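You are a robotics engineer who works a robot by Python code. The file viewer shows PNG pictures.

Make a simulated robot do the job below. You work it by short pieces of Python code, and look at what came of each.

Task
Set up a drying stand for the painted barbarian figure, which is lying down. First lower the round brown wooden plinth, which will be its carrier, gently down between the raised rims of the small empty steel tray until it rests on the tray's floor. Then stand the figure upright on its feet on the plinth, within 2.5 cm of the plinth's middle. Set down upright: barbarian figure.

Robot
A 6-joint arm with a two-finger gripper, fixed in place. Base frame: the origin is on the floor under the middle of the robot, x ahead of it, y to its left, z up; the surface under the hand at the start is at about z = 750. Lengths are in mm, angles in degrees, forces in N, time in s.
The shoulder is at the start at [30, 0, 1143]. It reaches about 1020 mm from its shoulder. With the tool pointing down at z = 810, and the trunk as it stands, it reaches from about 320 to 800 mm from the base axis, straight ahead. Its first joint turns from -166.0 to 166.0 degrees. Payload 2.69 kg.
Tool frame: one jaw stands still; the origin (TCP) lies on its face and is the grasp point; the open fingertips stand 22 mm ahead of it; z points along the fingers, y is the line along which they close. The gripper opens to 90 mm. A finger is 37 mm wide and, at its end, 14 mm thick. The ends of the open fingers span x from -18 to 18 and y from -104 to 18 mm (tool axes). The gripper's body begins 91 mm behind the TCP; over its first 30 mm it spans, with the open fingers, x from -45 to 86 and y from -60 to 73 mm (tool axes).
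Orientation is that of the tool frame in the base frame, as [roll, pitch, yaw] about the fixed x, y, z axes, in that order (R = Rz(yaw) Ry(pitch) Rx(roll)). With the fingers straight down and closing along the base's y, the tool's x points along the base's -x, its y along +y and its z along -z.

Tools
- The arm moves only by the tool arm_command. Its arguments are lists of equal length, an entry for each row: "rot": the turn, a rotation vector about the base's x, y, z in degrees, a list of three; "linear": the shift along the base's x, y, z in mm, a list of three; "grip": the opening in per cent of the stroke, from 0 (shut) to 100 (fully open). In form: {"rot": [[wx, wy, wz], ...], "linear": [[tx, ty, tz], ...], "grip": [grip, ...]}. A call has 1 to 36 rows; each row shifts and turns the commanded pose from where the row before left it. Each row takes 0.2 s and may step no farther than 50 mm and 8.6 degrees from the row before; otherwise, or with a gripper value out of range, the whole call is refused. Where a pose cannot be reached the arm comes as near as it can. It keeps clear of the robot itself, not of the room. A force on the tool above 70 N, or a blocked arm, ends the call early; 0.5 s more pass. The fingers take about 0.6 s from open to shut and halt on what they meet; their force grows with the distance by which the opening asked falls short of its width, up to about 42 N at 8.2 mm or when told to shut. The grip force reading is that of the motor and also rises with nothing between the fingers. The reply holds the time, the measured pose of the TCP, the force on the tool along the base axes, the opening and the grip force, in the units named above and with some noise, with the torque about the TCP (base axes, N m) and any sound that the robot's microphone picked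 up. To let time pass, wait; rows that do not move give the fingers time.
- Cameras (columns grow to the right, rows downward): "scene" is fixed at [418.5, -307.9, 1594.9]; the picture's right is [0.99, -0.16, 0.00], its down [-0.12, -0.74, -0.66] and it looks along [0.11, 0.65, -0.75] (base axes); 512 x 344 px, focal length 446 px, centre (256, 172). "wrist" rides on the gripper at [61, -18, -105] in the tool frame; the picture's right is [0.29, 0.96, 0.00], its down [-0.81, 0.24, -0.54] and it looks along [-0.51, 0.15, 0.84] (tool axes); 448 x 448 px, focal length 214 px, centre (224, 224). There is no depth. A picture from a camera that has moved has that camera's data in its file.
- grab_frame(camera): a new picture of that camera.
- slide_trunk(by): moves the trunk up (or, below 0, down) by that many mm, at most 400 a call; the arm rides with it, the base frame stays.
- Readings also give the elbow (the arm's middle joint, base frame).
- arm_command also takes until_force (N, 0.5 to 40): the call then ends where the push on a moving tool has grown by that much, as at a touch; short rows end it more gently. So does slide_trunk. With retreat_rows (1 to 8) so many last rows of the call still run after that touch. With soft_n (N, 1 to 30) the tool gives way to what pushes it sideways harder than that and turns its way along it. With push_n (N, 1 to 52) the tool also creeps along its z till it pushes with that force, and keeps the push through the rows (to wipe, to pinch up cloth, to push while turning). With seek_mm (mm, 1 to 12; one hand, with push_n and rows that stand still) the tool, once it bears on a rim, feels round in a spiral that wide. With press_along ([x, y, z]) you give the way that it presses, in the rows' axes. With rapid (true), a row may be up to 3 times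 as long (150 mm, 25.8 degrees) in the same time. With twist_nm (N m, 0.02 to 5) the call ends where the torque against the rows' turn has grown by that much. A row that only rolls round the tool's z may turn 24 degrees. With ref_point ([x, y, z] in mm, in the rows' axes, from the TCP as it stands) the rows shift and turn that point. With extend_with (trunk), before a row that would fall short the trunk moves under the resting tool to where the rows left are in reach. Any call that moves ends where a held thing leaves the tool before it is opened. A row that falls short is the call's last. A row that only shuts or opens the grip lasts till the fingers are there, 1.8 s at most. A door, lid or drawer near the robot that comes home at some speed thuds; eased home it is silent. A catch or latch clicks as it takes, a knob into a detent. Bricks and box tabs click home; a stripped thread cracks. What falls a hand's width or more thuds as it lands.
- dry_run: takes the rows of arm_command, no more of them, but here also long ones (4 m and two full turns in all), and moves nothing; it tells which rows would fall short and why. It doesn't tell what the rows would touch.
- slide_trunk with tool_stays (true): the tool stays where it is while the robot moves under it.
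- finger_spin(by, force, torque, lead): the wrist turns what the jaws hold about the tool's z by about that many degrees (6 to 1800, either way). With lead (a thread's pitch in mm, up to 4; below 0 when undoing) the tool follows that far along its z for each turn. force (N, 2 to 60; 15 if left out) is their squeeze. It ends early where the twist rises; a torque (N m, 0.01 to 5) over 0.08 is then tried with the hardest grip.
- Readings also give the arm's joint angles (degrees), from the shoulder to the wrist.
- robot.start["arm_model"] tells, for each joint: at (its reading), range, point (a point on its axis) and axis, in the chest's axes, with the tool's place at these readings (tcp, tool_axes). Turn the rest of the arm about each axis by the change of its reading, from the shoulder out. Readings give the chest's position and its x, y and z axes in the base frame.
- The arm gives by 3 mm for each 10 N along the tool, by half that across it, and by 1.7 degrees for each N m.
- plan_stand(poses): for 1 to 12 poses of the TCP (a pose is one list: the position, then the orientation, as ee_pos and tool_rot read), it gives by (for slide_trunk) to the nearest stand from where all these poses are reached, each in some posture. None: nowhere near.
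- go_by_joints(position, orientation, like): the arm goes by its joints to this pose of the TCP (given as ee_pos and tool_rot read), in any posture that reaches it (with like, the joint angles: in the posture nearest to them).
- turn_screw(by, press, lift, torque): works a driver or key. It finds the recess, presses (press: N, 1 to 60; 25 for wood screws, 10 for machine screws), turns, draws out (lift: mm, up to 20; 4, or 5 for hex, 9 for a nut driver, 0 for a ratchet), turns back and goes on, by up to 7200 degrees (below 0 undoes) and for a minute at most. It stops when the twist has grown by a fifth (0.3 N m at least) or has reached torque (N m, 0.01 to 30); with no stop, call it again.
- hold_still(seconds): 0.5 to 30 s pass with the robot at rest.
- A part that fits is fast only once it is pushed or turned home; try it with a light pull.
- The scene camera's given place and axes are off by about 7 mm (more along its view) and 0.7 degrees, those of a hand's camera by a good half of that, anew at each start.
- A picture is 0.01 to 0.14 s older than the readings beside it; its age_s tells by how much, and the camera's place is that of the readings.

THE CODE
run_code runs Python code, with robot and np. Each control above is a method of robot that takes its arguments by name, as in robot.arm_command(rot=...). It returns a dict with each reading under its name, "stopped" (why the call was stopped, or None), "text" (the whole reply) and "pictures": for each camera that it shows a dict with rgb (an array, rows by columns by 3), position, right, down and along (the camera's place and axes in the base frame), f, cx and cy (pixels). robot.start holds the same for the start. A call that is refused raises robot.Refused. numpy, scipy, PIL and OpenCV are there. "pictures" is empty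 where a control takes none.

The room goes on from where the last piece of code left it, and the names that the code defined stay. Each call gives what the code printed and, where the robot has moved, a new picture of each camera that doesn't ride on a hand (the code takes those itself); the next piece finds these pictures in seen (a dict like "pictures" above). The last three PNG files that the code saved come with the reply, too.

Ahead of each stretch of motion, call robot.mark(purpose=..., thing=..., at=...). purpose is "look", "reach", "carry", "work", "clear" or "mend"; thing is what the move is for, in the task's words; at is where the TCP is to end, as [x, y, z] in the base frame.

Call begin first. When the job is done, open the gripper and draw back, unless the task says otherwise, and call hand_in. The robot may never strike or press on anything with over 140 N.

Request:
begin()

```text
The code runs in /workdir/runs/start0.
t: 0.0
ee_pos: [256.3, 372.7, 1079.2]
tool_rot: [180.0, -0.1, -179.9]
wrist_force: [-0.5, -0.6, -0.9]
ft_torque: [-0.05, -0.01, 0.01]
gripper_width: 90.0
grip_force: 0.0
joint angles: [-58.8, 12.0, 0.0, 118.5, 0.0, 49.5, 58.8]
elbow: [91.8, 105.0, 1532.1]
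trunk travel left (down, up): [-211.0, 329.0]
chest position: [2.4, 1.9, 1142.6]
chest axes: [[1.0, 0.0004, -0.0014], [-0.0004, 1.0, -0.0016], [0.0014, 0.0016, 1.0]]
at 0 s; pictures: scene
```

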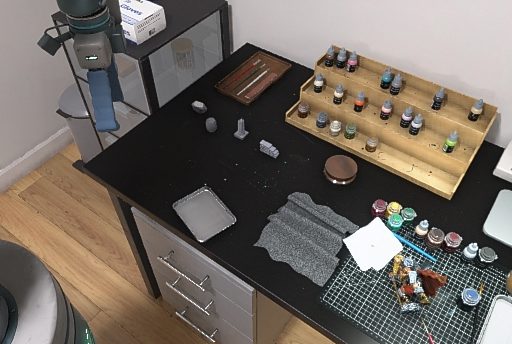

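```python
from PIL import Image
import cv2
print(robot.start.keys())
print(robot.start['arm_model'])
for k,v in robot.start['pictures'].items():
    print(k,{a:b for a,b in v.items() if a!='rgb'})
r=robot.grab_frame(camera='scene'); S=r['pictures']['scene']
r=robot.grab_frame(camera='wrist'); W=r['pictures']['wrist']
print({a:b for a,b in W.items() if a!='rgb'})
def save(img,name,box=None,s=3):
    im=Image.fromarray(np.asarray(img).astype(np.uint8))
    if box: im=im.crop(box)
    im=im.resize((int(im.width*s),int(im.height*s)),Image.LANCZOS); im.save(name)
save(S['rgb'],'s.png',s=3)
save(W['rgb'],'w.png',s=2)
save(S['rgb'],'s2.png',(370,230,480,340),s=9)
```

```text
dict_keys(['stopped', 'text', 't', 'ee_pos', 'tool_rot', 'wrist_force', 'ft_torque', 'gripper_width', 'grip_force', 'joint angles', 'elbow', 'trunk travel left (down, up)', 'chest position', 'chest axes', 'pictures', 'arm_model'])
{'at': [-58.81, 11.95, 0.0, 118.54, 0.0, 49.47, 58.78], 'range': [[-164.0, 164.0], [-84.0, 118.0], [0.0, 0.0], [2.0, 147.0], [-164.0, 164.0], [-115.0, 115.0], [-172.0, 172.0]], 'point': [[28.7, -1.6, -172.4], [28.4, -1.9, 0.7], [41.3, 19.5, 119.8], [91.4, 102.5, 389.6], [152.0, 202.5, 342.1], [252.5, 368.4, 177.2], [252.6, 368.5, 107.2]], 'axis': [[0.0014, 0.0016, -1.0], [-0.8555, 0.5179, -0.0003], [0.0, 0.0, 0.0], [-0.8555, 0.5179, -0.0003], [0.3947, 0.6516, -0.6478], [-0.8555, 0.5178, -0.0004], [0.0018, 0.0021, -1.0]], 'slides': [False, False, False, False, False, False, False], 'tcp': [252.9, 368.9, -60.8], 'tool_axes': [[-1.0, -0.0005, -0.0018], [-0.0005, 1.0, 0.0021], [0.0018, 0.0021, -1.0]]}
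scene {'position': array([ 418.5, -307.9, 1594.9]), 'right': array([ 0.9869, -0.161 ,  0.    ]), 'down': array([-0.1214, -0.7437, -0.6574]), 'along': array([ 0.1059,  0.6488, -0.7536]), 'f': 445.7, 'cx': 256.0, 'cy': 172.0, 'age_s': 0.048}
wrist {'position': array([ 193. ,  352.9, 1184.8]), 'right': array([-2.881e-01,  9.576e-01,  7.000e-04]), 'down': array([0.8094, 0.2431, 0.5345]), 'along': array([ 0.5117,  0.1546, -0.8452]), 'f': 213.5, 'cx': 224.0, 'cy': 224.0, 'age_s': 0.027}
{'position': array([ 193. ,  352.9, 1184.8]), 'right': array([-2.881e-01,  9.576e-01,  7.000e-04]), 'down': array([0.8094, 0.2431, 0.5345]), 'along': array([ 0.5117,  0.1546, -0.8452]), 'f': 213.5, 'cx': 224.0, 'cy': 224.0, 'age_s': 0.027}
at 0 s; pictures: s.png, w.png, s2.png
```

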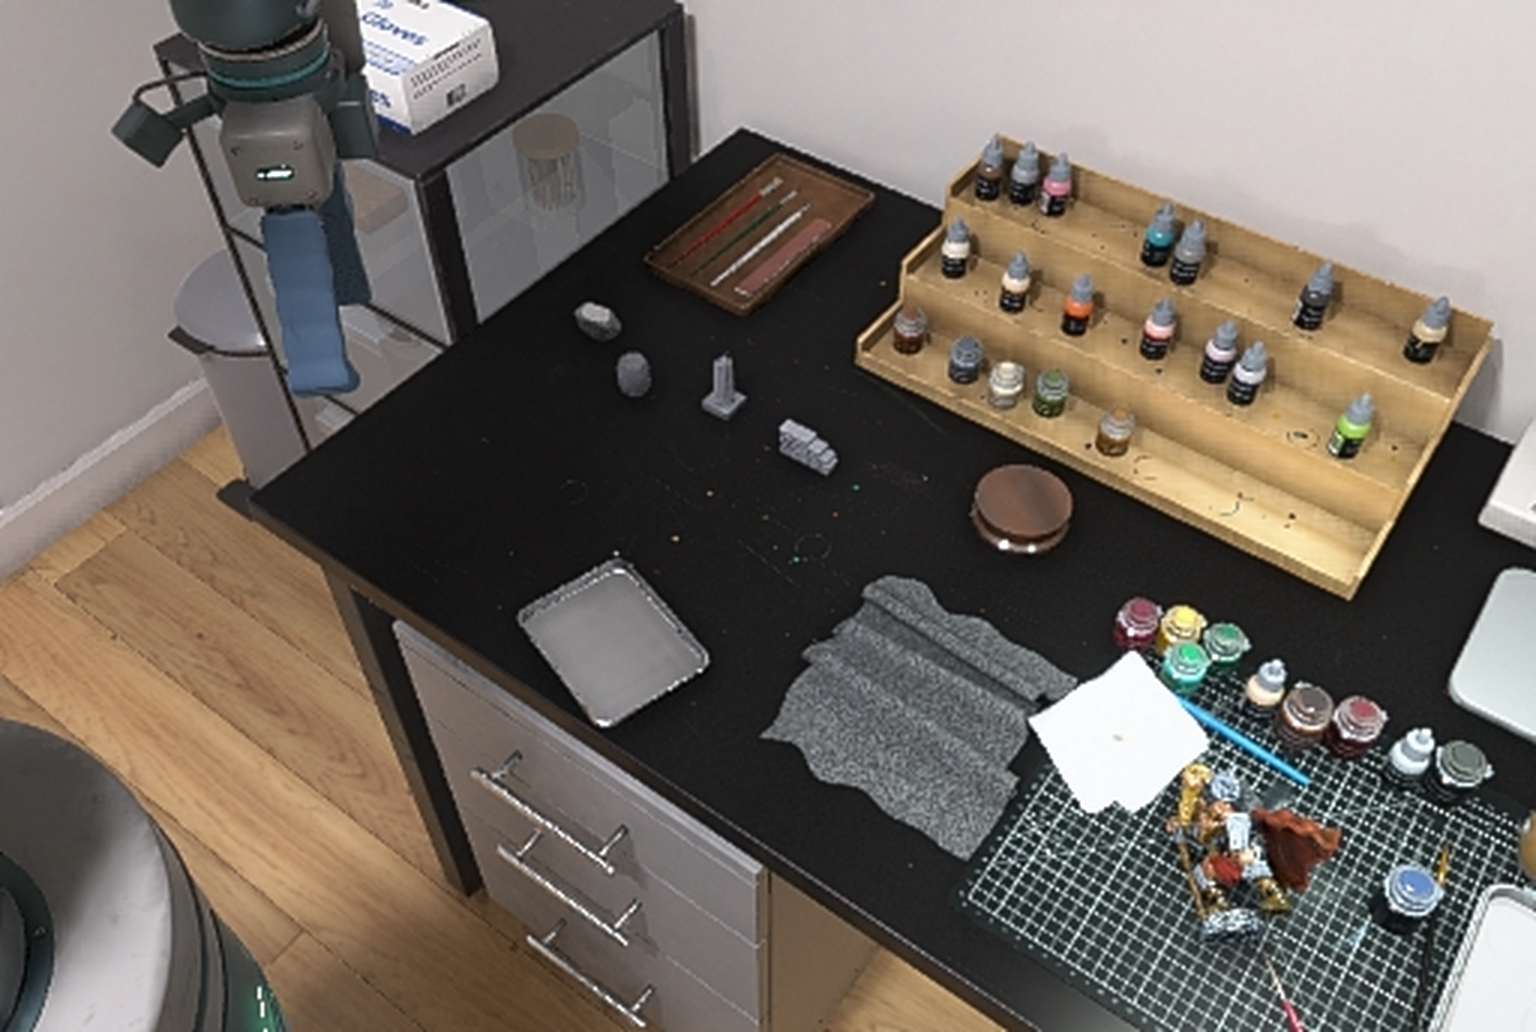

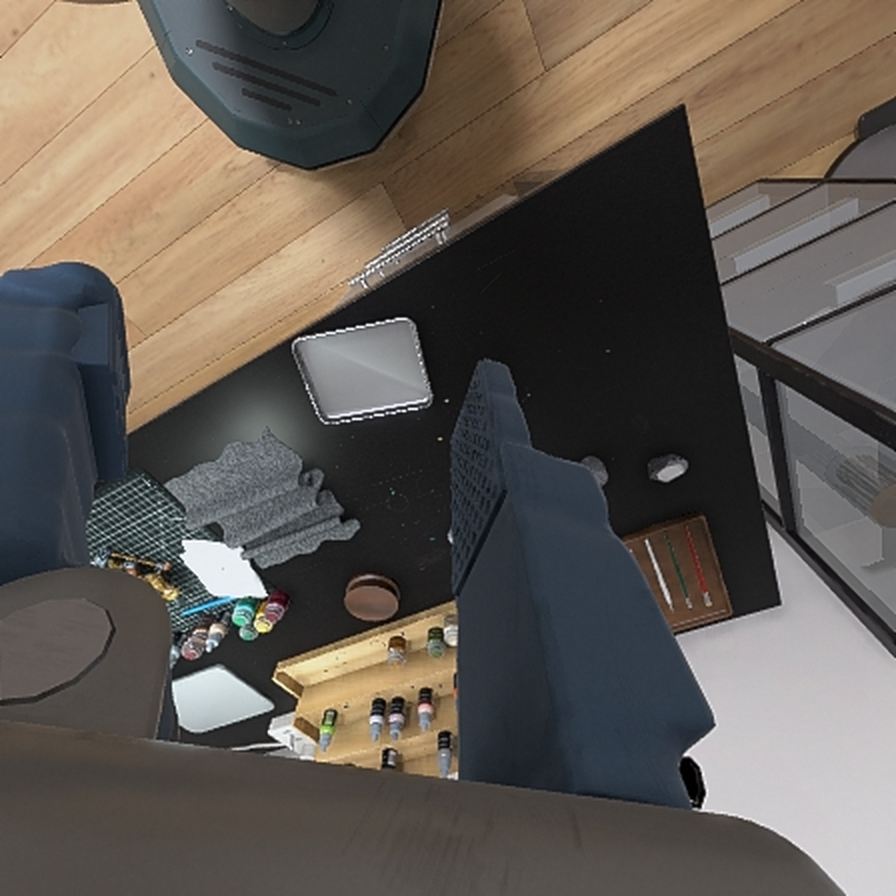

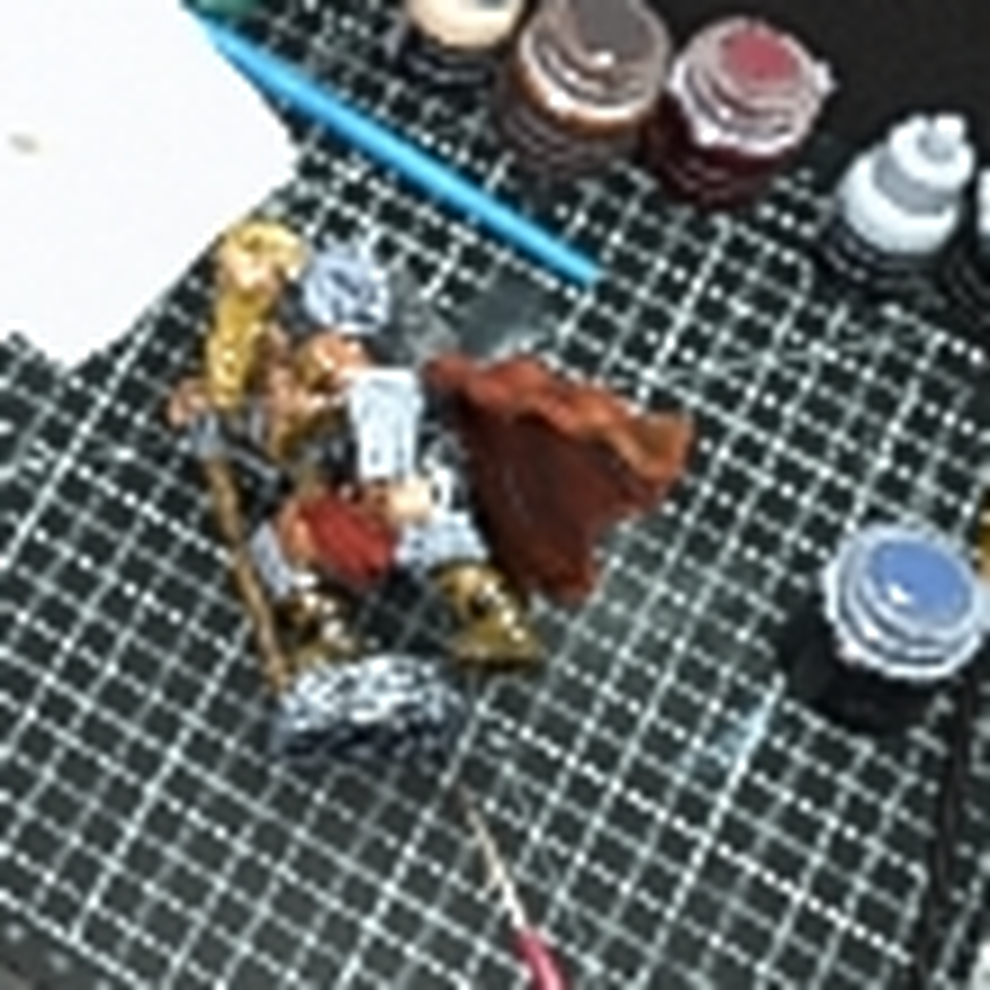

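```python
from scipy.spatial.transform import Rotation as Rot
def ray(c,u,v):
    d=np.array(c['along'])+np.array(c['right'])*(u-c['cx'])/c['f']+np.array(c['down'])*(v-c['cy'])/c['f']
    return np.array(c['position'],float),d/np.linalg.norm(d)
def onz(c,u,v,z):
    p,d=ray(c,u,v); return p+d*(z-p[2])/d[2]
def proj(c,P):
    q=np.asarray(P,float)-np.array(c['position']); a=q@np.array(c['along'])
    return np.stack([c['cx']+c['f']*(q@np.array(c['right']))/a, c['cy']+c['f']*(q@np.array(c['down']))/a],-1)
def tri(*obs):
    A=np.zeros((3,3));b=np.zeros(3)
    for c,u,v in obs:
        p,d=ray(c,u,v);M=np.eye(3)-np.outer(d,d);A+=M;b+=M@p
    X=np.linalg.solve(A,b)
    return X.round(1),[(proj(c,X)-[u,v]).round(1) for c,u,v in obs]
def grab(cam,n=6):
    fs=[robot.grab_frame(camera=cam)['pictures'][cam] for i in range(n)]
    c=dict(fs[-1]); c['rgb']=np.mean([f['rgb'].astype(float) for f in fs],0)
    for k in ['position','right','down','along']: c[k]=np.mean([f[k] for f in fs],0)
    return c
from PIL import ImageDraw
def gsave(c,name,box,s=8,step=10,gamma=1.0,pts=None):
    a=(np.asarray(c['rgb'],float)/255)**gamma*255
    im=Image.fromarray(a.clip(0,255).astype(np.uint8)).crop(box)
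    im=im.resize((int(im.width*s),int(im.height*s)),Image.BICUBIC)
    d=ImageDraw.Draw(im)
    for u in range((box[0]//step+1)*step,box[2],step):
        x=(u-box[0])*s; d.line([(x,0),(x,10)],fill=(255,255,0)); d.text((x+2,10),str(u),fill=(255,255,0))
    for v in range((box[1]//step+1)*step,box[3],step):
        y=(v-box[1])*s; d.line([(0,y),(10,y)],fill=(255,255,0)); d.text((12,y-4),str(v),fill=(255,255,0))
    for u in range((box[0]//step+1)*step,box[2],step):
        for v in range((box[1]//step+1)*step,box[3],step):
            x=(u-box[0])*s;y=(v-box[1])*s; d.ellipse([x-1,y-1,x+1,y+1],fill=(255,255,0))
    if pts is not None:
        for p in proj(c,np.array(pts)):
            x=(p[0]-box[0])*s;y=(p[1]-box[1])*s; d.ellipse([x-2,y-2,x+2,y+2],fill=(0,255,255))
    im.save(name)
S0=grab('scene');W0=grab('wrist')
gsave(S0,'a.png',(160,140,370,250),s=7,gamma=.7)
gsave(W0,'b.png',(130,145,240,325),s=7,gamma=.7)
gsave(W0,'c.png',(30,240,140,340),s=9,gamma=.8)
print(onz(S0,341,167,775),onz(S0,204,214,750),onz(S0,410,285,770))
```

```text
[743.14710056 380.38691888 775.        ] [397.07367191 311.10570426 750.        ] [791.49381905  54.78478432 770.        ]
at 0 s; pictures: a.png, b.png, c.png
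```

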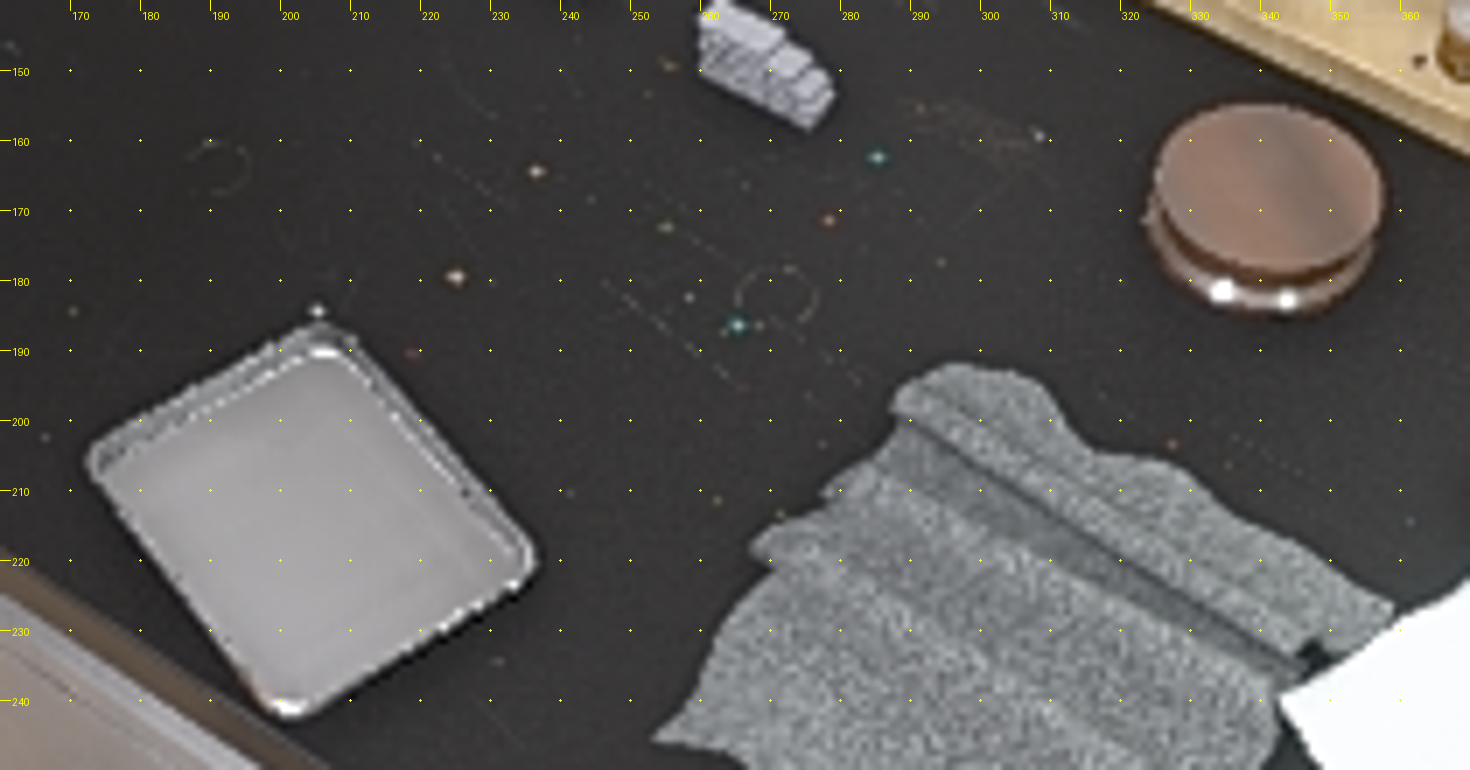

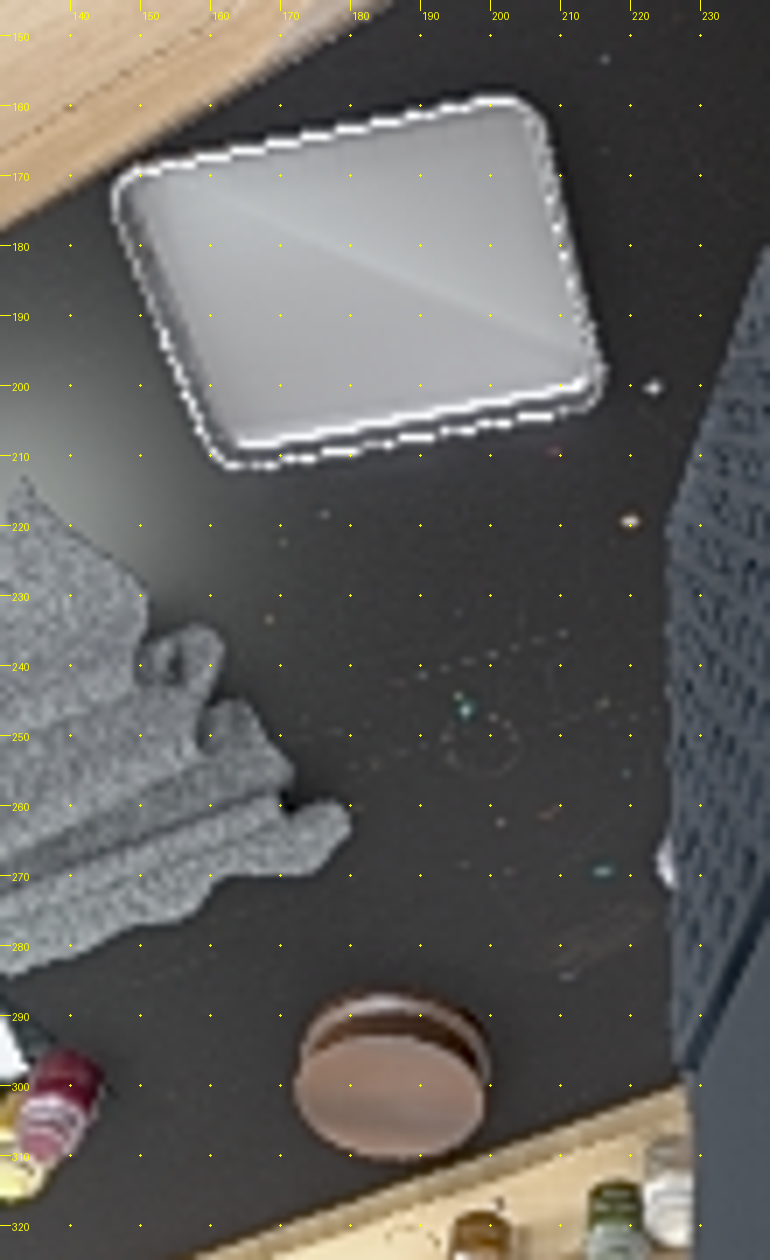

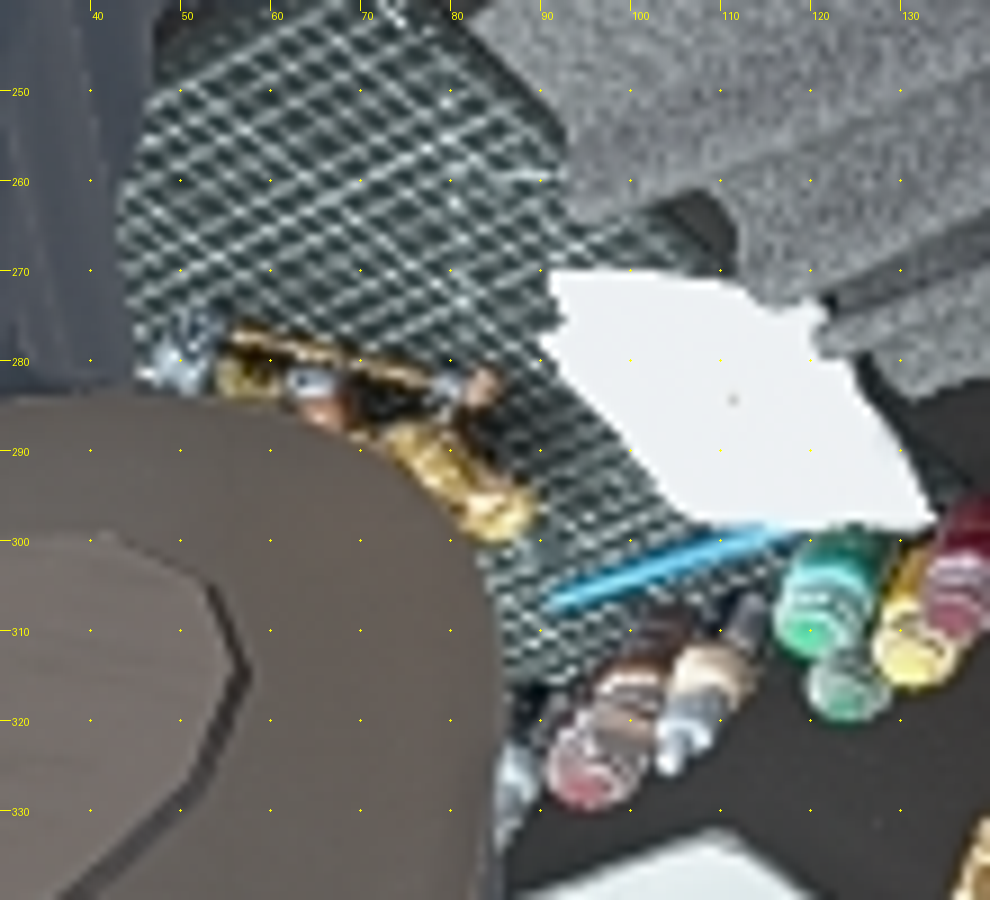

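```python
pairs={'white':((205.4,184.4),(223.3,200.3)),'peach':((225.2,179.4),(220,219.4)),'teal':((265.4,186.4),(196.5,246.3)),'teal2':((285.3,162.4),(216,269.4)),'spot':((372.7,245.9),(111.4,284.4)),
'plinthtop':((341.2,166.6),(185.6,301.6)),'papcorner':((342.7,239.7),(128,283)),'papcorner2':((378,216.7),(134,298)),'hand':((390.8,274.7),(83.5,282.7)),'pen':((436.5,260.8),(90.5,307.5))}
for k,(a,b) in pairs.items():
    print(k,tri((S0,*a),(W0,*b)),onz(S0,*a,750).round(1),onz(W0,*b,750).round(1))
for z in [770,780]:
    print([onz(S0,u,v,z).round(1) for u,v in [(325,166),(357.6,167.5),(341,154.7),(341,178.4)]])
    print([onz(W0,u,v,z).round(1) for u,v in [(172,300),(199.2,303),(185,292.7),(186,310.6)]])
print([onz(S0,u,v,762).round(1) for u,v in [(170.5,205),(206.5,184.5),(238.5,221),(200.5,244)]])
print([onz(W0,u,v,762).round(1) for u,v in [(206.8,157.5),(217.5,203.5),(160.5,213),(144,169.8)]])
```

```text
white (array([407. , 416.2, 729.1]), [array([-0.3,  0.3]), array([0.1, 0.4])]) [408.1 399.6 750. ] [396.2 412.7 750. ]
peach (array([458.3, 422.9, 731.2]), [array([-0.2,  0.3]), array([0.1, 0.3])]) [457.9 407.8 750. ] [446.6 419.6 750. ]
teal (array([555.8, 385. , 731.7]), [array([ 0.2, -0.2]), array([-0.1, -0.2])]) [552.4 369.7 750. ] [541.8 384.1 750. ]
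teal2 (array([621.9, 457.5, 731.5]), [array([ 0.2, -0.4]), array([-0.2, -0.4])]) [616.6 439.6 750. ] [605.8 454.2 750. ]
spot (array([760.8, 172.2, 741.1]), [array([ 0.4, -0.8]), array([-0.2, -0.6])]) [755.6 165.5 750. ] [752.  176.5 750. ]
plinthtop (array([752.1, 397.9, 758.3]), [array([ 0.3, -0.7]), array([-0.2, -0.6])]) [753.9 402.6 750. ] [765.8 400.1 750. ]
papcorner (array([711.9, 212.7, 745.6]), [array([ 4.2, -7.8]), array([-2.6, -6.5])]) [695.1 191.6 750. ] [731.9 222.8 750. ]
papcorner2 (array([796.7, 242.7, 746.6]), [array([ 0.4, -0.7]), array([-0.2, -0.6])]) [793.6 238.7 750. ] [794.7 244.4 750. ]
hand (array([772.8,  95.5, 745.2]), [array([ 0.3, -0.4]), array([-0.1, -0.4])]) [769.9  92.3 750. ] [767.9  98.5 750. ]
pen (array([882.6, 112. , 746.8]), [array([ 0.6, -1.2]), array([-0.3, -0.9])]) [878.3 108.  750. ] [881.7 114.5 750. ]
[array([706.8, 394.2, 770. ]), array([785.2, 376.4, 770. ]), array([757.1, 425.1, 770. ]), array([734.6, 348.8, 770. ])]
[array([743.9, 357.9, 770. ]), array([734.1, 438.3, 770. ]), array([701.1, 388.6, 770. ]), array([781.2, 407.5, 770. ])]
[array([703.3, 385.7, 780. ]), array([780.8, 368.1, 780. ]), array([753. , 416.2, 780. ]), array([730.7, 340.8, 780. ])]
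[array([730.6, 357.8, 780. ]), array([721.1, 436.2, 780. ]), array([688.8, 387.7, 780. ]), array([767. , 406.2, 780. ])]
[array([322.6, 340.6, 762. ]), array([410.8, 388.8, 762. ]), array([472.8, 270.3, 762. ]), array([383. , 223.6, 762. ])]
[array([311.2, 353.6, 762. ]), array([401.8, 401.1, 762. ]), array([462.1, 283.8, 762. ]), array([371.5, 238.3, 762. ])]
at 0 s; pictures: none, as the robot has not moved
```

```python
def ortho(c,name,xr,yr,z,s=2,step=50,gamma=.8):
    xs=np.arange(xr[0],xr[1],1/s); ys=np.arange(yr[1],yr[0],-1/s)
    X,Y=np.meshgrid(xs,ys); P=np.stack([X,Y,np.full_like(X,z)],-1)
    uv=proj(c,P).astype(np.float32)-0.5
    a=((np.asarray(c['rgb'],float)/255)**gamma*255).astype(np.float32)
    o=cv2.remap(a,uv[...,0],uv[...,1],cv2.INTER_CUBIC).clip(0,255).astype(np.uint8)
    im=Image.fromarray(o); d=ImageDraw.Draw(im)
    for x in range(int(np.ceil(xr[0]/step)*step),xr[1],step):
        d.text(((x-xr[0])*s+2,2),str(x),fill=(255,255,0))
        for y in range(int(np.ceil(yr[0]/step)*step),yr[1],step):
            a_,b_=(x-xr[0])*s,(yr[1]-y)*s; d.ellipse([a_-1.5,b_-1.5,a_+1.5,b_+1.5],fill=(255,255,0))
    for y in range(int(np.ceil(yr[0]/step)*step),yr[1],step): d.text((2,(yr[1]-y)*s),str(y),fill=(255,255,0))
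    if name: im.save(name)
    return o
ortho(S0,'a.png',(200,1050),(-150,700),750,s=1.4)
def Rtool(yaw,tilt):
    # yaw about base z from the start orientation; tilt>0: fingers lean outward
    R0=np.diag([-1.,1,-1])
    return Rot.from_euler('z',yaw,degrees=True).as_matrix()@Rot.from_euler('y',-tilt,degrees=True).as_matrix()@R0
def eul(R): return Rot.from_matrix(R).as_euler('xyz',degrees=True)
def Rof(r): return Rot.from_euler('xyz',r['tool_rot'],degrees=True).as_matrix()
cur=robot.start
for tilt in [10,15,20,25,30]:
    R=Rtool(28,tilt); p=np.array([738,398,777])+R[:,1]*44
    rv=Rot.from_matrix(R@Rof(cur).T).as_rotvec(degrees=True)
    r=robot.dry_run(rot=[rv.tolist()],linear=[(p-cur['ee_pos']).tolist()],grip=[100])
    print(tilt,R[:,2].round(2),r['text'])
gsave(W0,'b.png',(0,110,370,420),s=4,gamma=.6,step=20,pts=[np.array(cur['ee_pos'])+Rof(cur)@np.array([x,y,z]) for x in(-18,0,18) for y in (0,-90) for z in (22,0,-22)])
```

```text
10 [ 0.15  0.08 -0.98] every row is in reach
15 [ 0.23  0.12 -0.97] every row is in reach
20 [ 0.3   0.16 -0.94] every row is in reach
25 [ 0.37  0.2  -0.91] every row is in reach
30 [ 0.44  0.23 -0.87] every row is in reach
at 0 s; pictures: scene, a.png, b.png
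```

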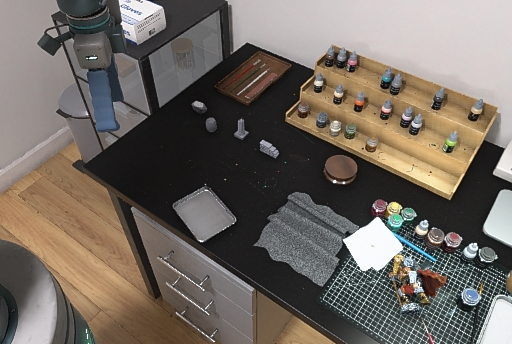

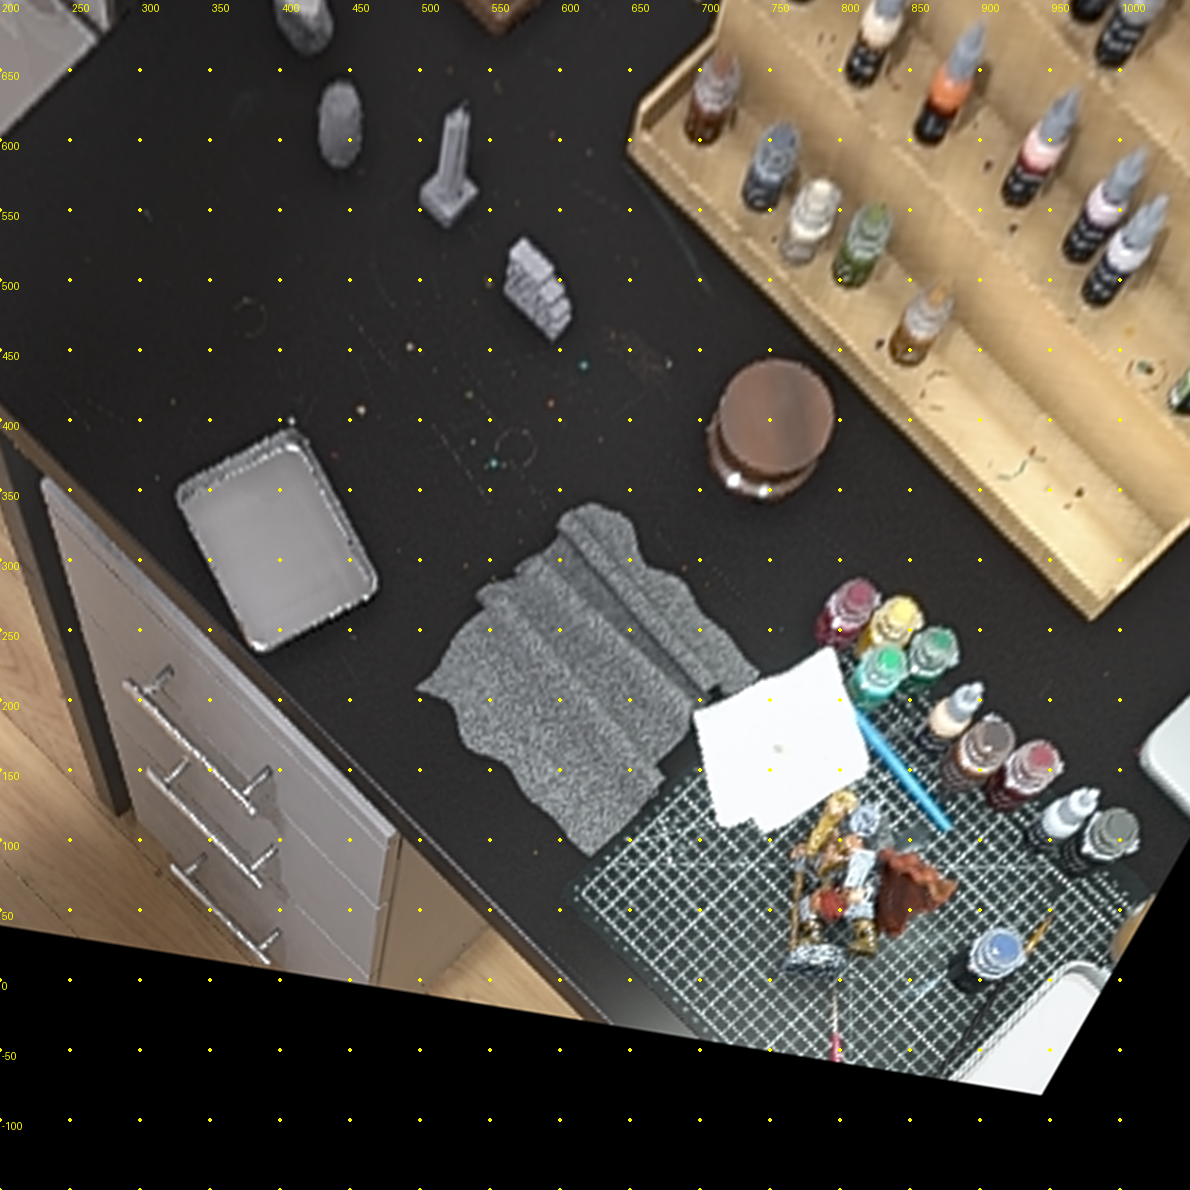

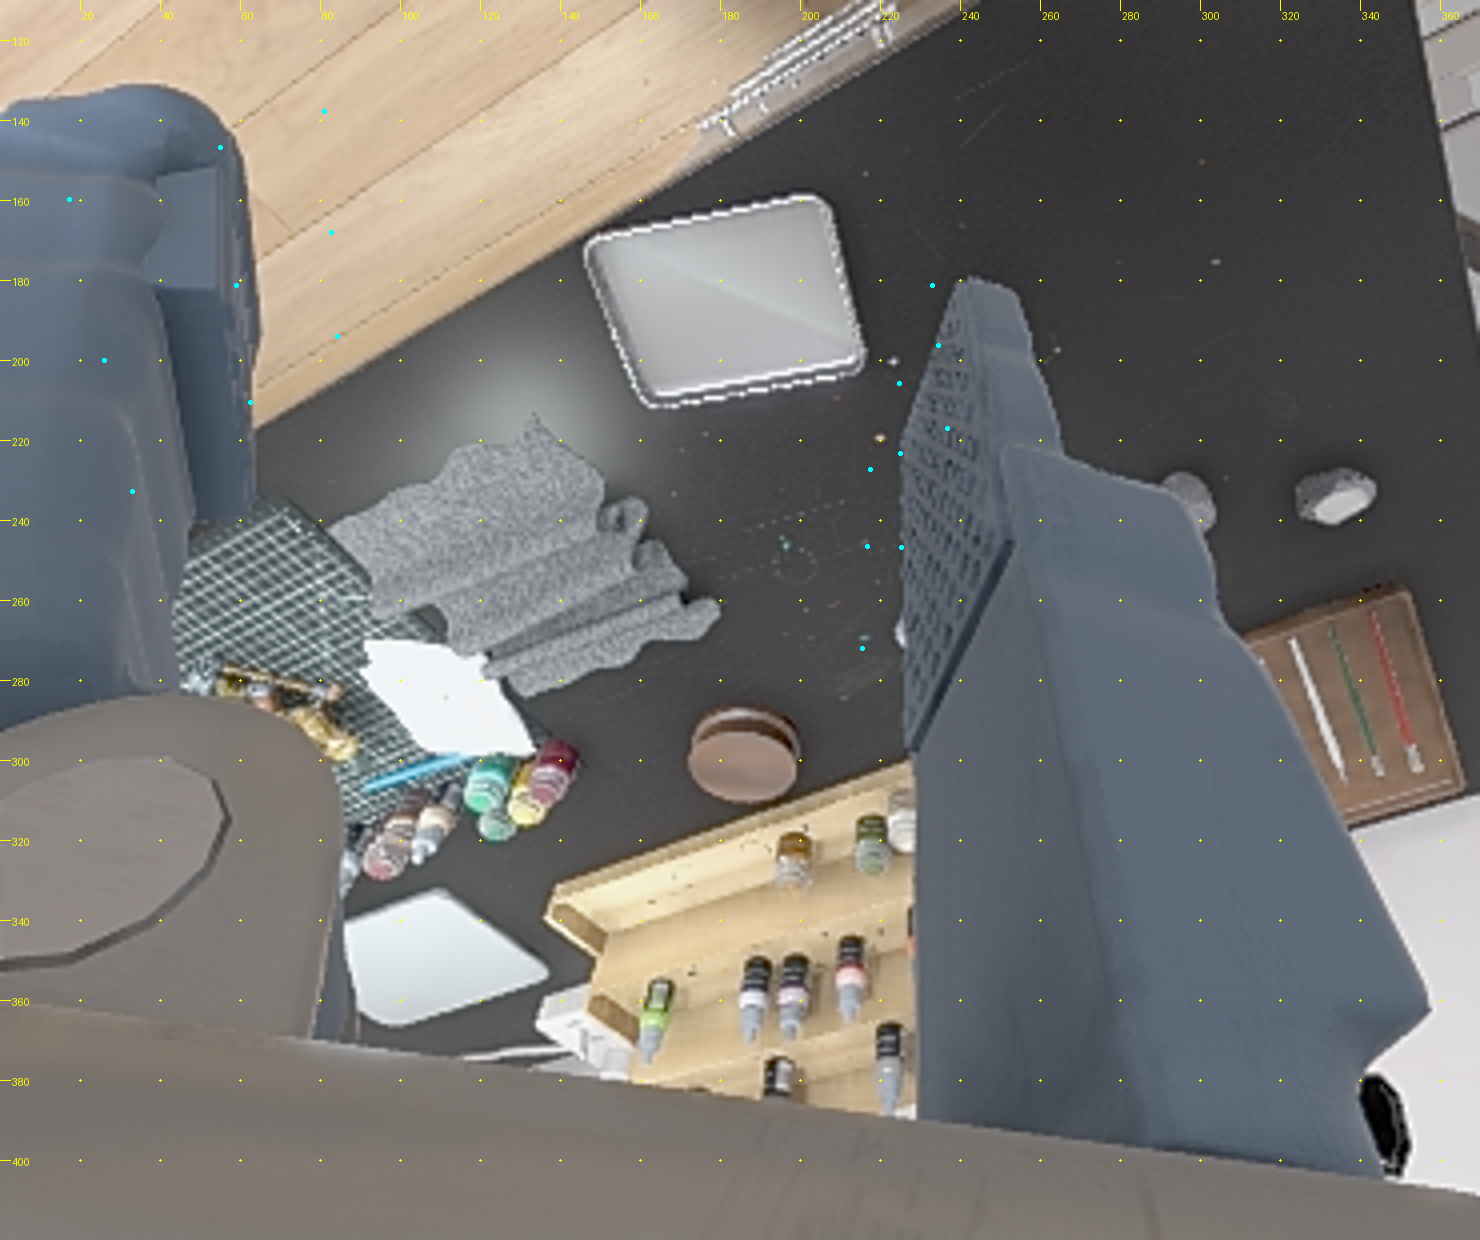

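```python
pts=[np.array(cur['ee_pos'])+Rof(cur)@np.array([x,y,z]) for x in(-18,18) for y in (0,-90) for z in (22,0,-22)]
gsave(S0,'a.png',(30,0,150,140),s=8,gamma=.6,pts=pts)
def totool(r,P): return (Rof(r).T@(np.asarray(P)-np.array(r['ee_pos']))).round(1)
def onplane(c,u,v,p0,n):
    p,d=ray(c,u,v); return p+d*((np.array(p0)-p)@n)/(d@n)
R=Rof(cur);p=np.array(cur['ee_pos'])
for uv in [(240,181),(225,220),(227,297),(251,245),(254,184)]:
    print('fixed',uv,totool(cur,onplane(W0,*uv,p,R[:,1])),totool(cur,onplane(W0,*uv,p+3*R[:,1],R[:,1])))
for uv in [(55,145),(64,195),(63,238),(55,182),(55,152),(35,131)]:
    print('mov',uv,totool(cur,onplane(W0,*uv,p-90*R[:,1],R[:,1])))
```

```text
fixed (240, 181) [26.9  0.   0.5] [21.3  3.  16.7]
fixed (225, 220) [-0.2 -0.   4. ] [-9.9  3.  20.7]
fixed (227, 297) [  1.6   0.  -53.4] [ -7.9   3.  -45.4]
fixed (251, 245) [ 26.8  -0.  -53.3] [ 21.2   3.  -45.3]
fixed (254, 184) [ 37.5  -0.  -29. ] [ 33.5   3.  -17.3]
mov (55, 145) [ 18.9 -90.    0.1]
mov (64, 195) [ -9.3 -90.    2.5]
mov (63, 238) [-36.  -90.   -2.6]
mov (55, 182) [  0.9 -90.   -3.1]
mov (55, 152) [ 15.6 -90.   -0.4]
mov (35, 131) [ 27.1 -90.  -10.7]
at 0 s; pictures: a.png
```

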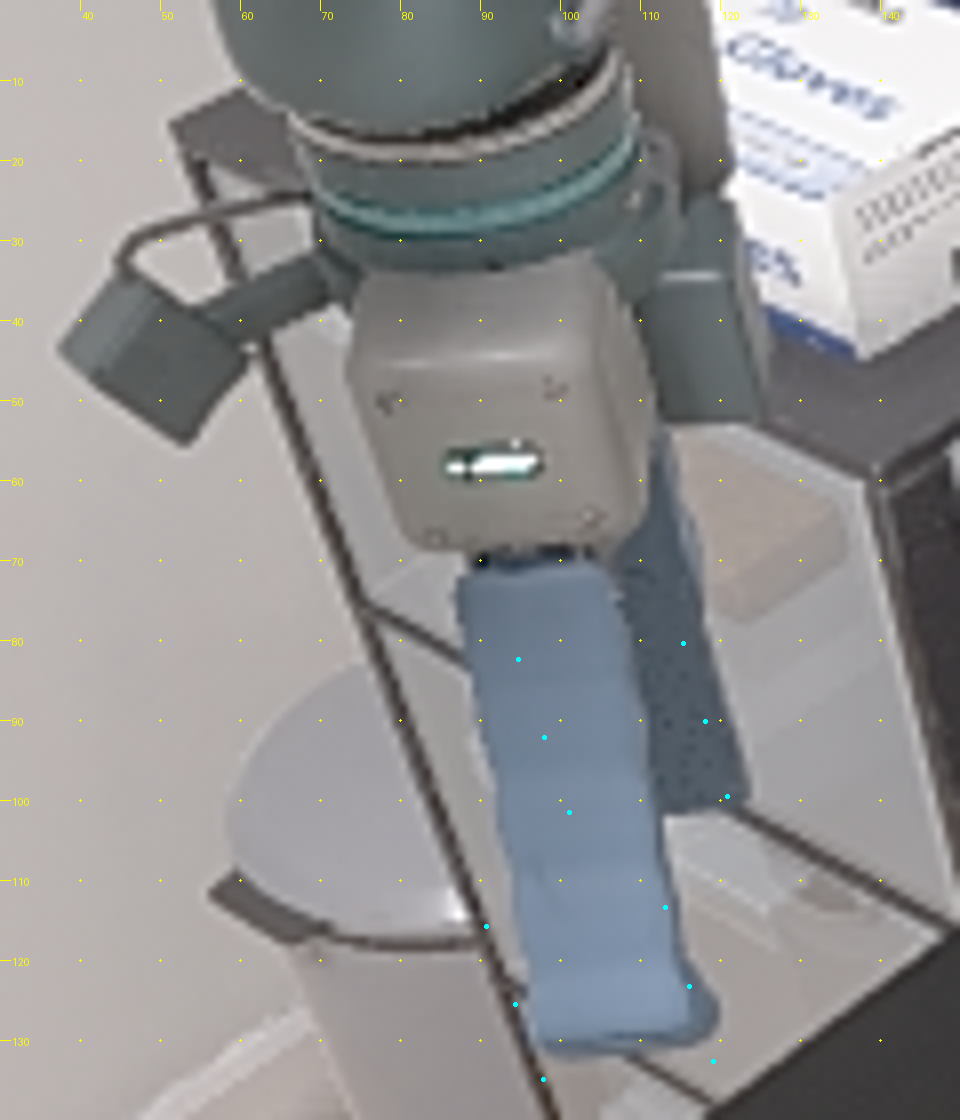

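```python
W0=grab('wrist',16)
c=dict(W0); c['rgb']=((W0['rgb']-15)*2.6).clip(0,255)
gsave(c,'a.png',(0,120,110,380),s=5,gamma=.9)
gsave(c,'b.png',(210,165,370,410),s=5,gamma=.9)
for uv in [(10,326),(57,315),(40,300),(15,350),(85,310),(50,283)]:
    print(uv,[totool(cur,onplane(W0,*uv,p+x*R[:,0],R[:,0])) for x in (20,24,28)])
for uv in [(55,145),(55,152),(55,182),(39,155),(39,181),(48,240),(44,265),(46,281),(35,131),(48,135),(15,135),(0,138)]:
    print('mov side',uv,[totool(cur,onplane(W0,*uv,p+x*R[:,0],R[:,0])) for x in (18,)])
for uv in [(64,195),(63,238),(48,240)]:
    print('mov far side',uv,[totool(cur,onplane(W0,*uv,p+x*R[:,0],R[:,0])) for x in (-18,)])
for uv in [(240,181),(243,179),(254,184),(251,245),(251,222),(265,223),(293,233),(304,262)]:
    print('fix side',uv,[totool(cur,onplane(W0,*uv,p+x*R[:,0],R[:,0])) for x in (18,)])
for uv in [(225,220),(227,297)]:
    print('fix far side',uv,[totool(cur,onplane(W0,*uv,p+x*R[:,0],R[:,0])) for x in (-18,-14)])
```

```text
(10, 326) [array([ 20. , -45. , -83.9]), array([ 24. , -42.7, -85.9]), array([ 28. , -40.4, -87.9])]
(57, 315) [array([ 20. , -39.5, -80.7]), array([ 24. , -37.7, -83. ]), array([ 28. , -35.9, -85.3])]
(40, 300) [array([ 20. , -44. , -78.3]), array([ 24. , -41.8, -80.8]), array([ 28. , -39.5, -83.3])]
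(15, 350) [array([ 20. , -41.7, -87.4]), array([ 24. , -39.6, -89.1]), array([ 28. , -37.6, -90.7])]
(85, 310) [array([ 20. , -35.5, -78.8]), array([ 24. , -34. , -81.3]), array([ 28. , -32.6, -83.7])]
(50, 283) [array([ 20. , -44.8, -74.3]), array([ 24. , -42.5, -77.1]), array([ 28. , -40.2, -80. ])]
mov side (55, 145) [array([ 18. , -91.4,   2.2])]
mov side (55, 152) [array([ 18. , -86.5,  -5.6])]
mov side (55, 182) [array([ 18. , -70.8, -31.1])]
mov side (39, 155) [array([ 18. , -88.4, -12.9])]
mov side (39, 181) [array([ 18. , -74.8, -33.1])]
mov side (48, 240) [array([ 18. , -54.4, -60.3])]
mov side (44, 265) [array([ 18. , -50.1, -68.4])]
mov side (46, 281) [array([ 18. , -47. , -72.5])]
mov side (35, 131) [array([  18. , -107.5,   12.8])]
mov side (48, 135) [array([  18. , -101. ,   12.4])]
mov side (15, 135) [array([  18. , -107.9,    1. ])]
mov side (0, 138) [array([  18. , -108.2,   -6.6])]
mov far side (64, 195) [array([-18. , -98.4,  15.5])]
mov far side (63, 238) [array([-18. , -77.3, -21.2])]
mov far side (48, 240) [array([-18. , -81.9, -24.6])]
fix side (240, 181) [array([18. ,  4.8, 26.2])]
fix side (243, 179) [array([18. ,  7.3, 31.8])]
fix side (254, 184) [array([18. , 14.7, 28.2])]
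fix side (251, 245) [array([ 18. ,   4.7, -40.8])]
fix side (251, 222) [array([ 18. ,   6.7, -23.2])]
fix side (265, 223) [array([ 18. ,  14. , -20.7])]
fix side (293, 233) [array([ 18. ,  27.7, -23.3])]
fix side (304, 262) [array([ 18. ,  26.3, -43.5])]
fix far side (225, 220) [array([-18. ,   5.5,  34.7]), array([-14. ,   4.3,  27.8])]
fix far side (227, 297) [array([-18. ,   6.2, -36.9]), array([-14. ,   4.9, -40.3])]
at 0 s; pictures: a.png, b.png
```

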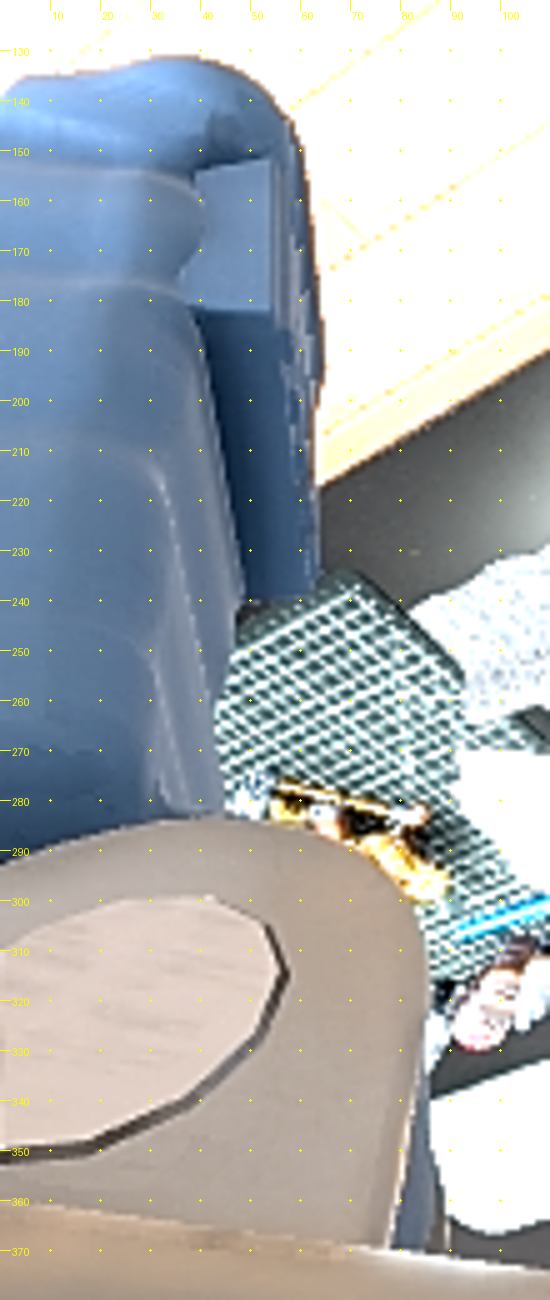

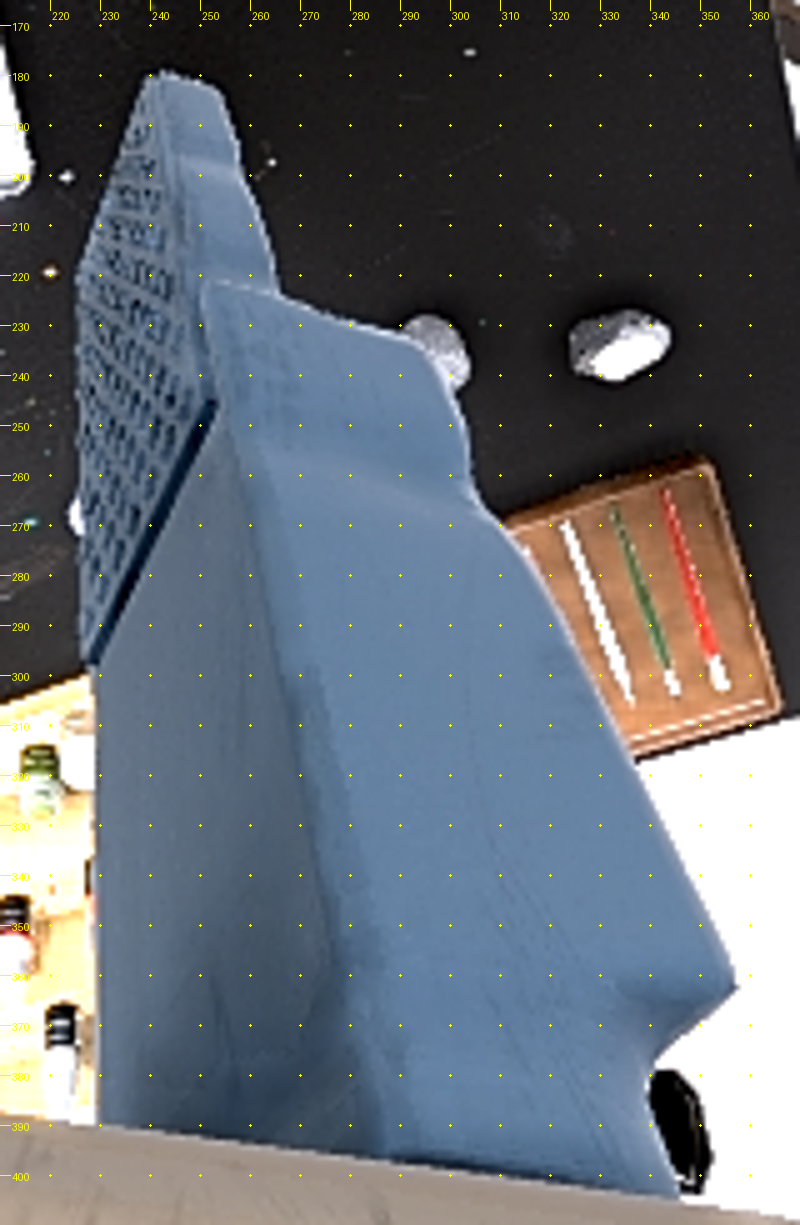

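```python
from scipy.interpolate import CubicSpline, PchipInterpolator
from scipy.spatial.transform import RotationSpline, Slerp
def Rtool(yaw,tilt,phi=0):
    R0=np.diag([-1.,1,-1])
    return Rot.from_euler('z',yaw,degrees=True).as_matrix()@Rot.from_euler('y',-tilt,degrees=True).as_matrix()@R0@Rot.from_euler('x',-phi,degrees=True).as_matrix()
def plan(wps,grip,start=None,v=40,w=7,nmin=3,blend=0.12):
    # wps: list of (pos,R); a blended path with soft start and stop
    p0,R0=start if start else (np.array(cur['ee_pos']),Rof(cur))
    P=[np.array(p0,float)]+[np.array(a,float) for a,b in wps]; Rs=Rot.from_matrix([R0]+[b for a,b in wps])
    L=[max(np.linalg.norm(P[i+1]-P[i])/v,np.degrees((Rs[i+1]*Rs[i].inv()).magnitude())/w,1e-3) for i in range(len(wps))]
    T=np.r_[0,np.cumsum(L)]; sl=Slerp(T,Rs); P=np.array(P)
    n=max(nmin,int(np.ceil(T[-1]+2)))
    wts=np.minimum(1,np.minimum(np.arange(1,n+1),np.arange(n,0,-1))/3.0); s=np.r_[0,np.cumsum(wts)]/wts.sum()*T[-1]
    ps=[];rs=[]
    for t in s:
        h=max(0,min(blend*T[-1],t,T[-1]-t)) if len(wps)>1 else 0
        tt=np.clip(np.linspace(t-h,t+h,15),0,T[-1])
        ps.append([np.interp(tt,T,P[:,k]).mean() for k in range(3)]); rs.append(sl(tt).mean())
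    ps=np.array(ps)
    g=list(np.linspace(grip[0],grip[1],n)) if isinstance(grip,tuple) else [grip]*n
    return dict(rot=[(rs[i+1]*rs[i].inv()).as_rotvec(degrees=True).tolist() for i in range(n)],linear=np.diff(ps,axis=0).tolist(),grip=[float(x) for x in g])
def go(wps,grip,v=40,w=7,nmin=3,blend=0.12,**kw):
    global cur
    cur=robot.arm_command(**plan(wps,grip,v=v,w=w,nmin=nmin,blend=blend),**kw); print(cur['text']); return cur
Rp=Rtool(28,15,4); print(Rp.round(3), Rp.T@[0,0,-1])
pg=np.array([738,397,778])+Rp[:,1]*40
pre=pg-Rp[:,2]*95
robot.mark(purpose='reach',thing='round brown wooden plinth',at=pg.round().tolist())
go([(pre,Rp)],100)
W1=grab('wrist');c1=cur;S1=grab('scene')
gsave(W1,'a.png',(0,0,448,448),s=3,gamma=.7,step=20)
```

```text
[[-0.853 -0.484  0.195]
 [-0.453  0.872  0.183]
 [-0.259  0.067 -0.964]] [ 0.25881905 -0.06737958  0.96357288]
t: 3.5
ee_pos: [699.5, 412.5, 872.5]
tool_rot: [175.9, 14.9, -152.0]
wrist_force: [-0.7, -0.1, -0.3]
ft_torque: [-0.02, -0.01, -0.02]
gripper_width: 90.0
grip_force: 0.0
joint angles: [-30.7, 65.2, 0.0, 58.0, 5.2, 41.6, -1.2]
elbow: [359.3, 195.8, 1278.4]
joints allow a turn about the tool's z of: [170.0, -170.0]
trunk travel left (down, up): [-211.0, 329.0]
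chest position: [3.6, 1.6, 1141.0]
chest axes: [[1.0, 0.0, -0.0038], [0.0, 1.0, -0.002], [0.0038, 0.002, 1.0]]
at 4 s; pictures: scene, a.png
```

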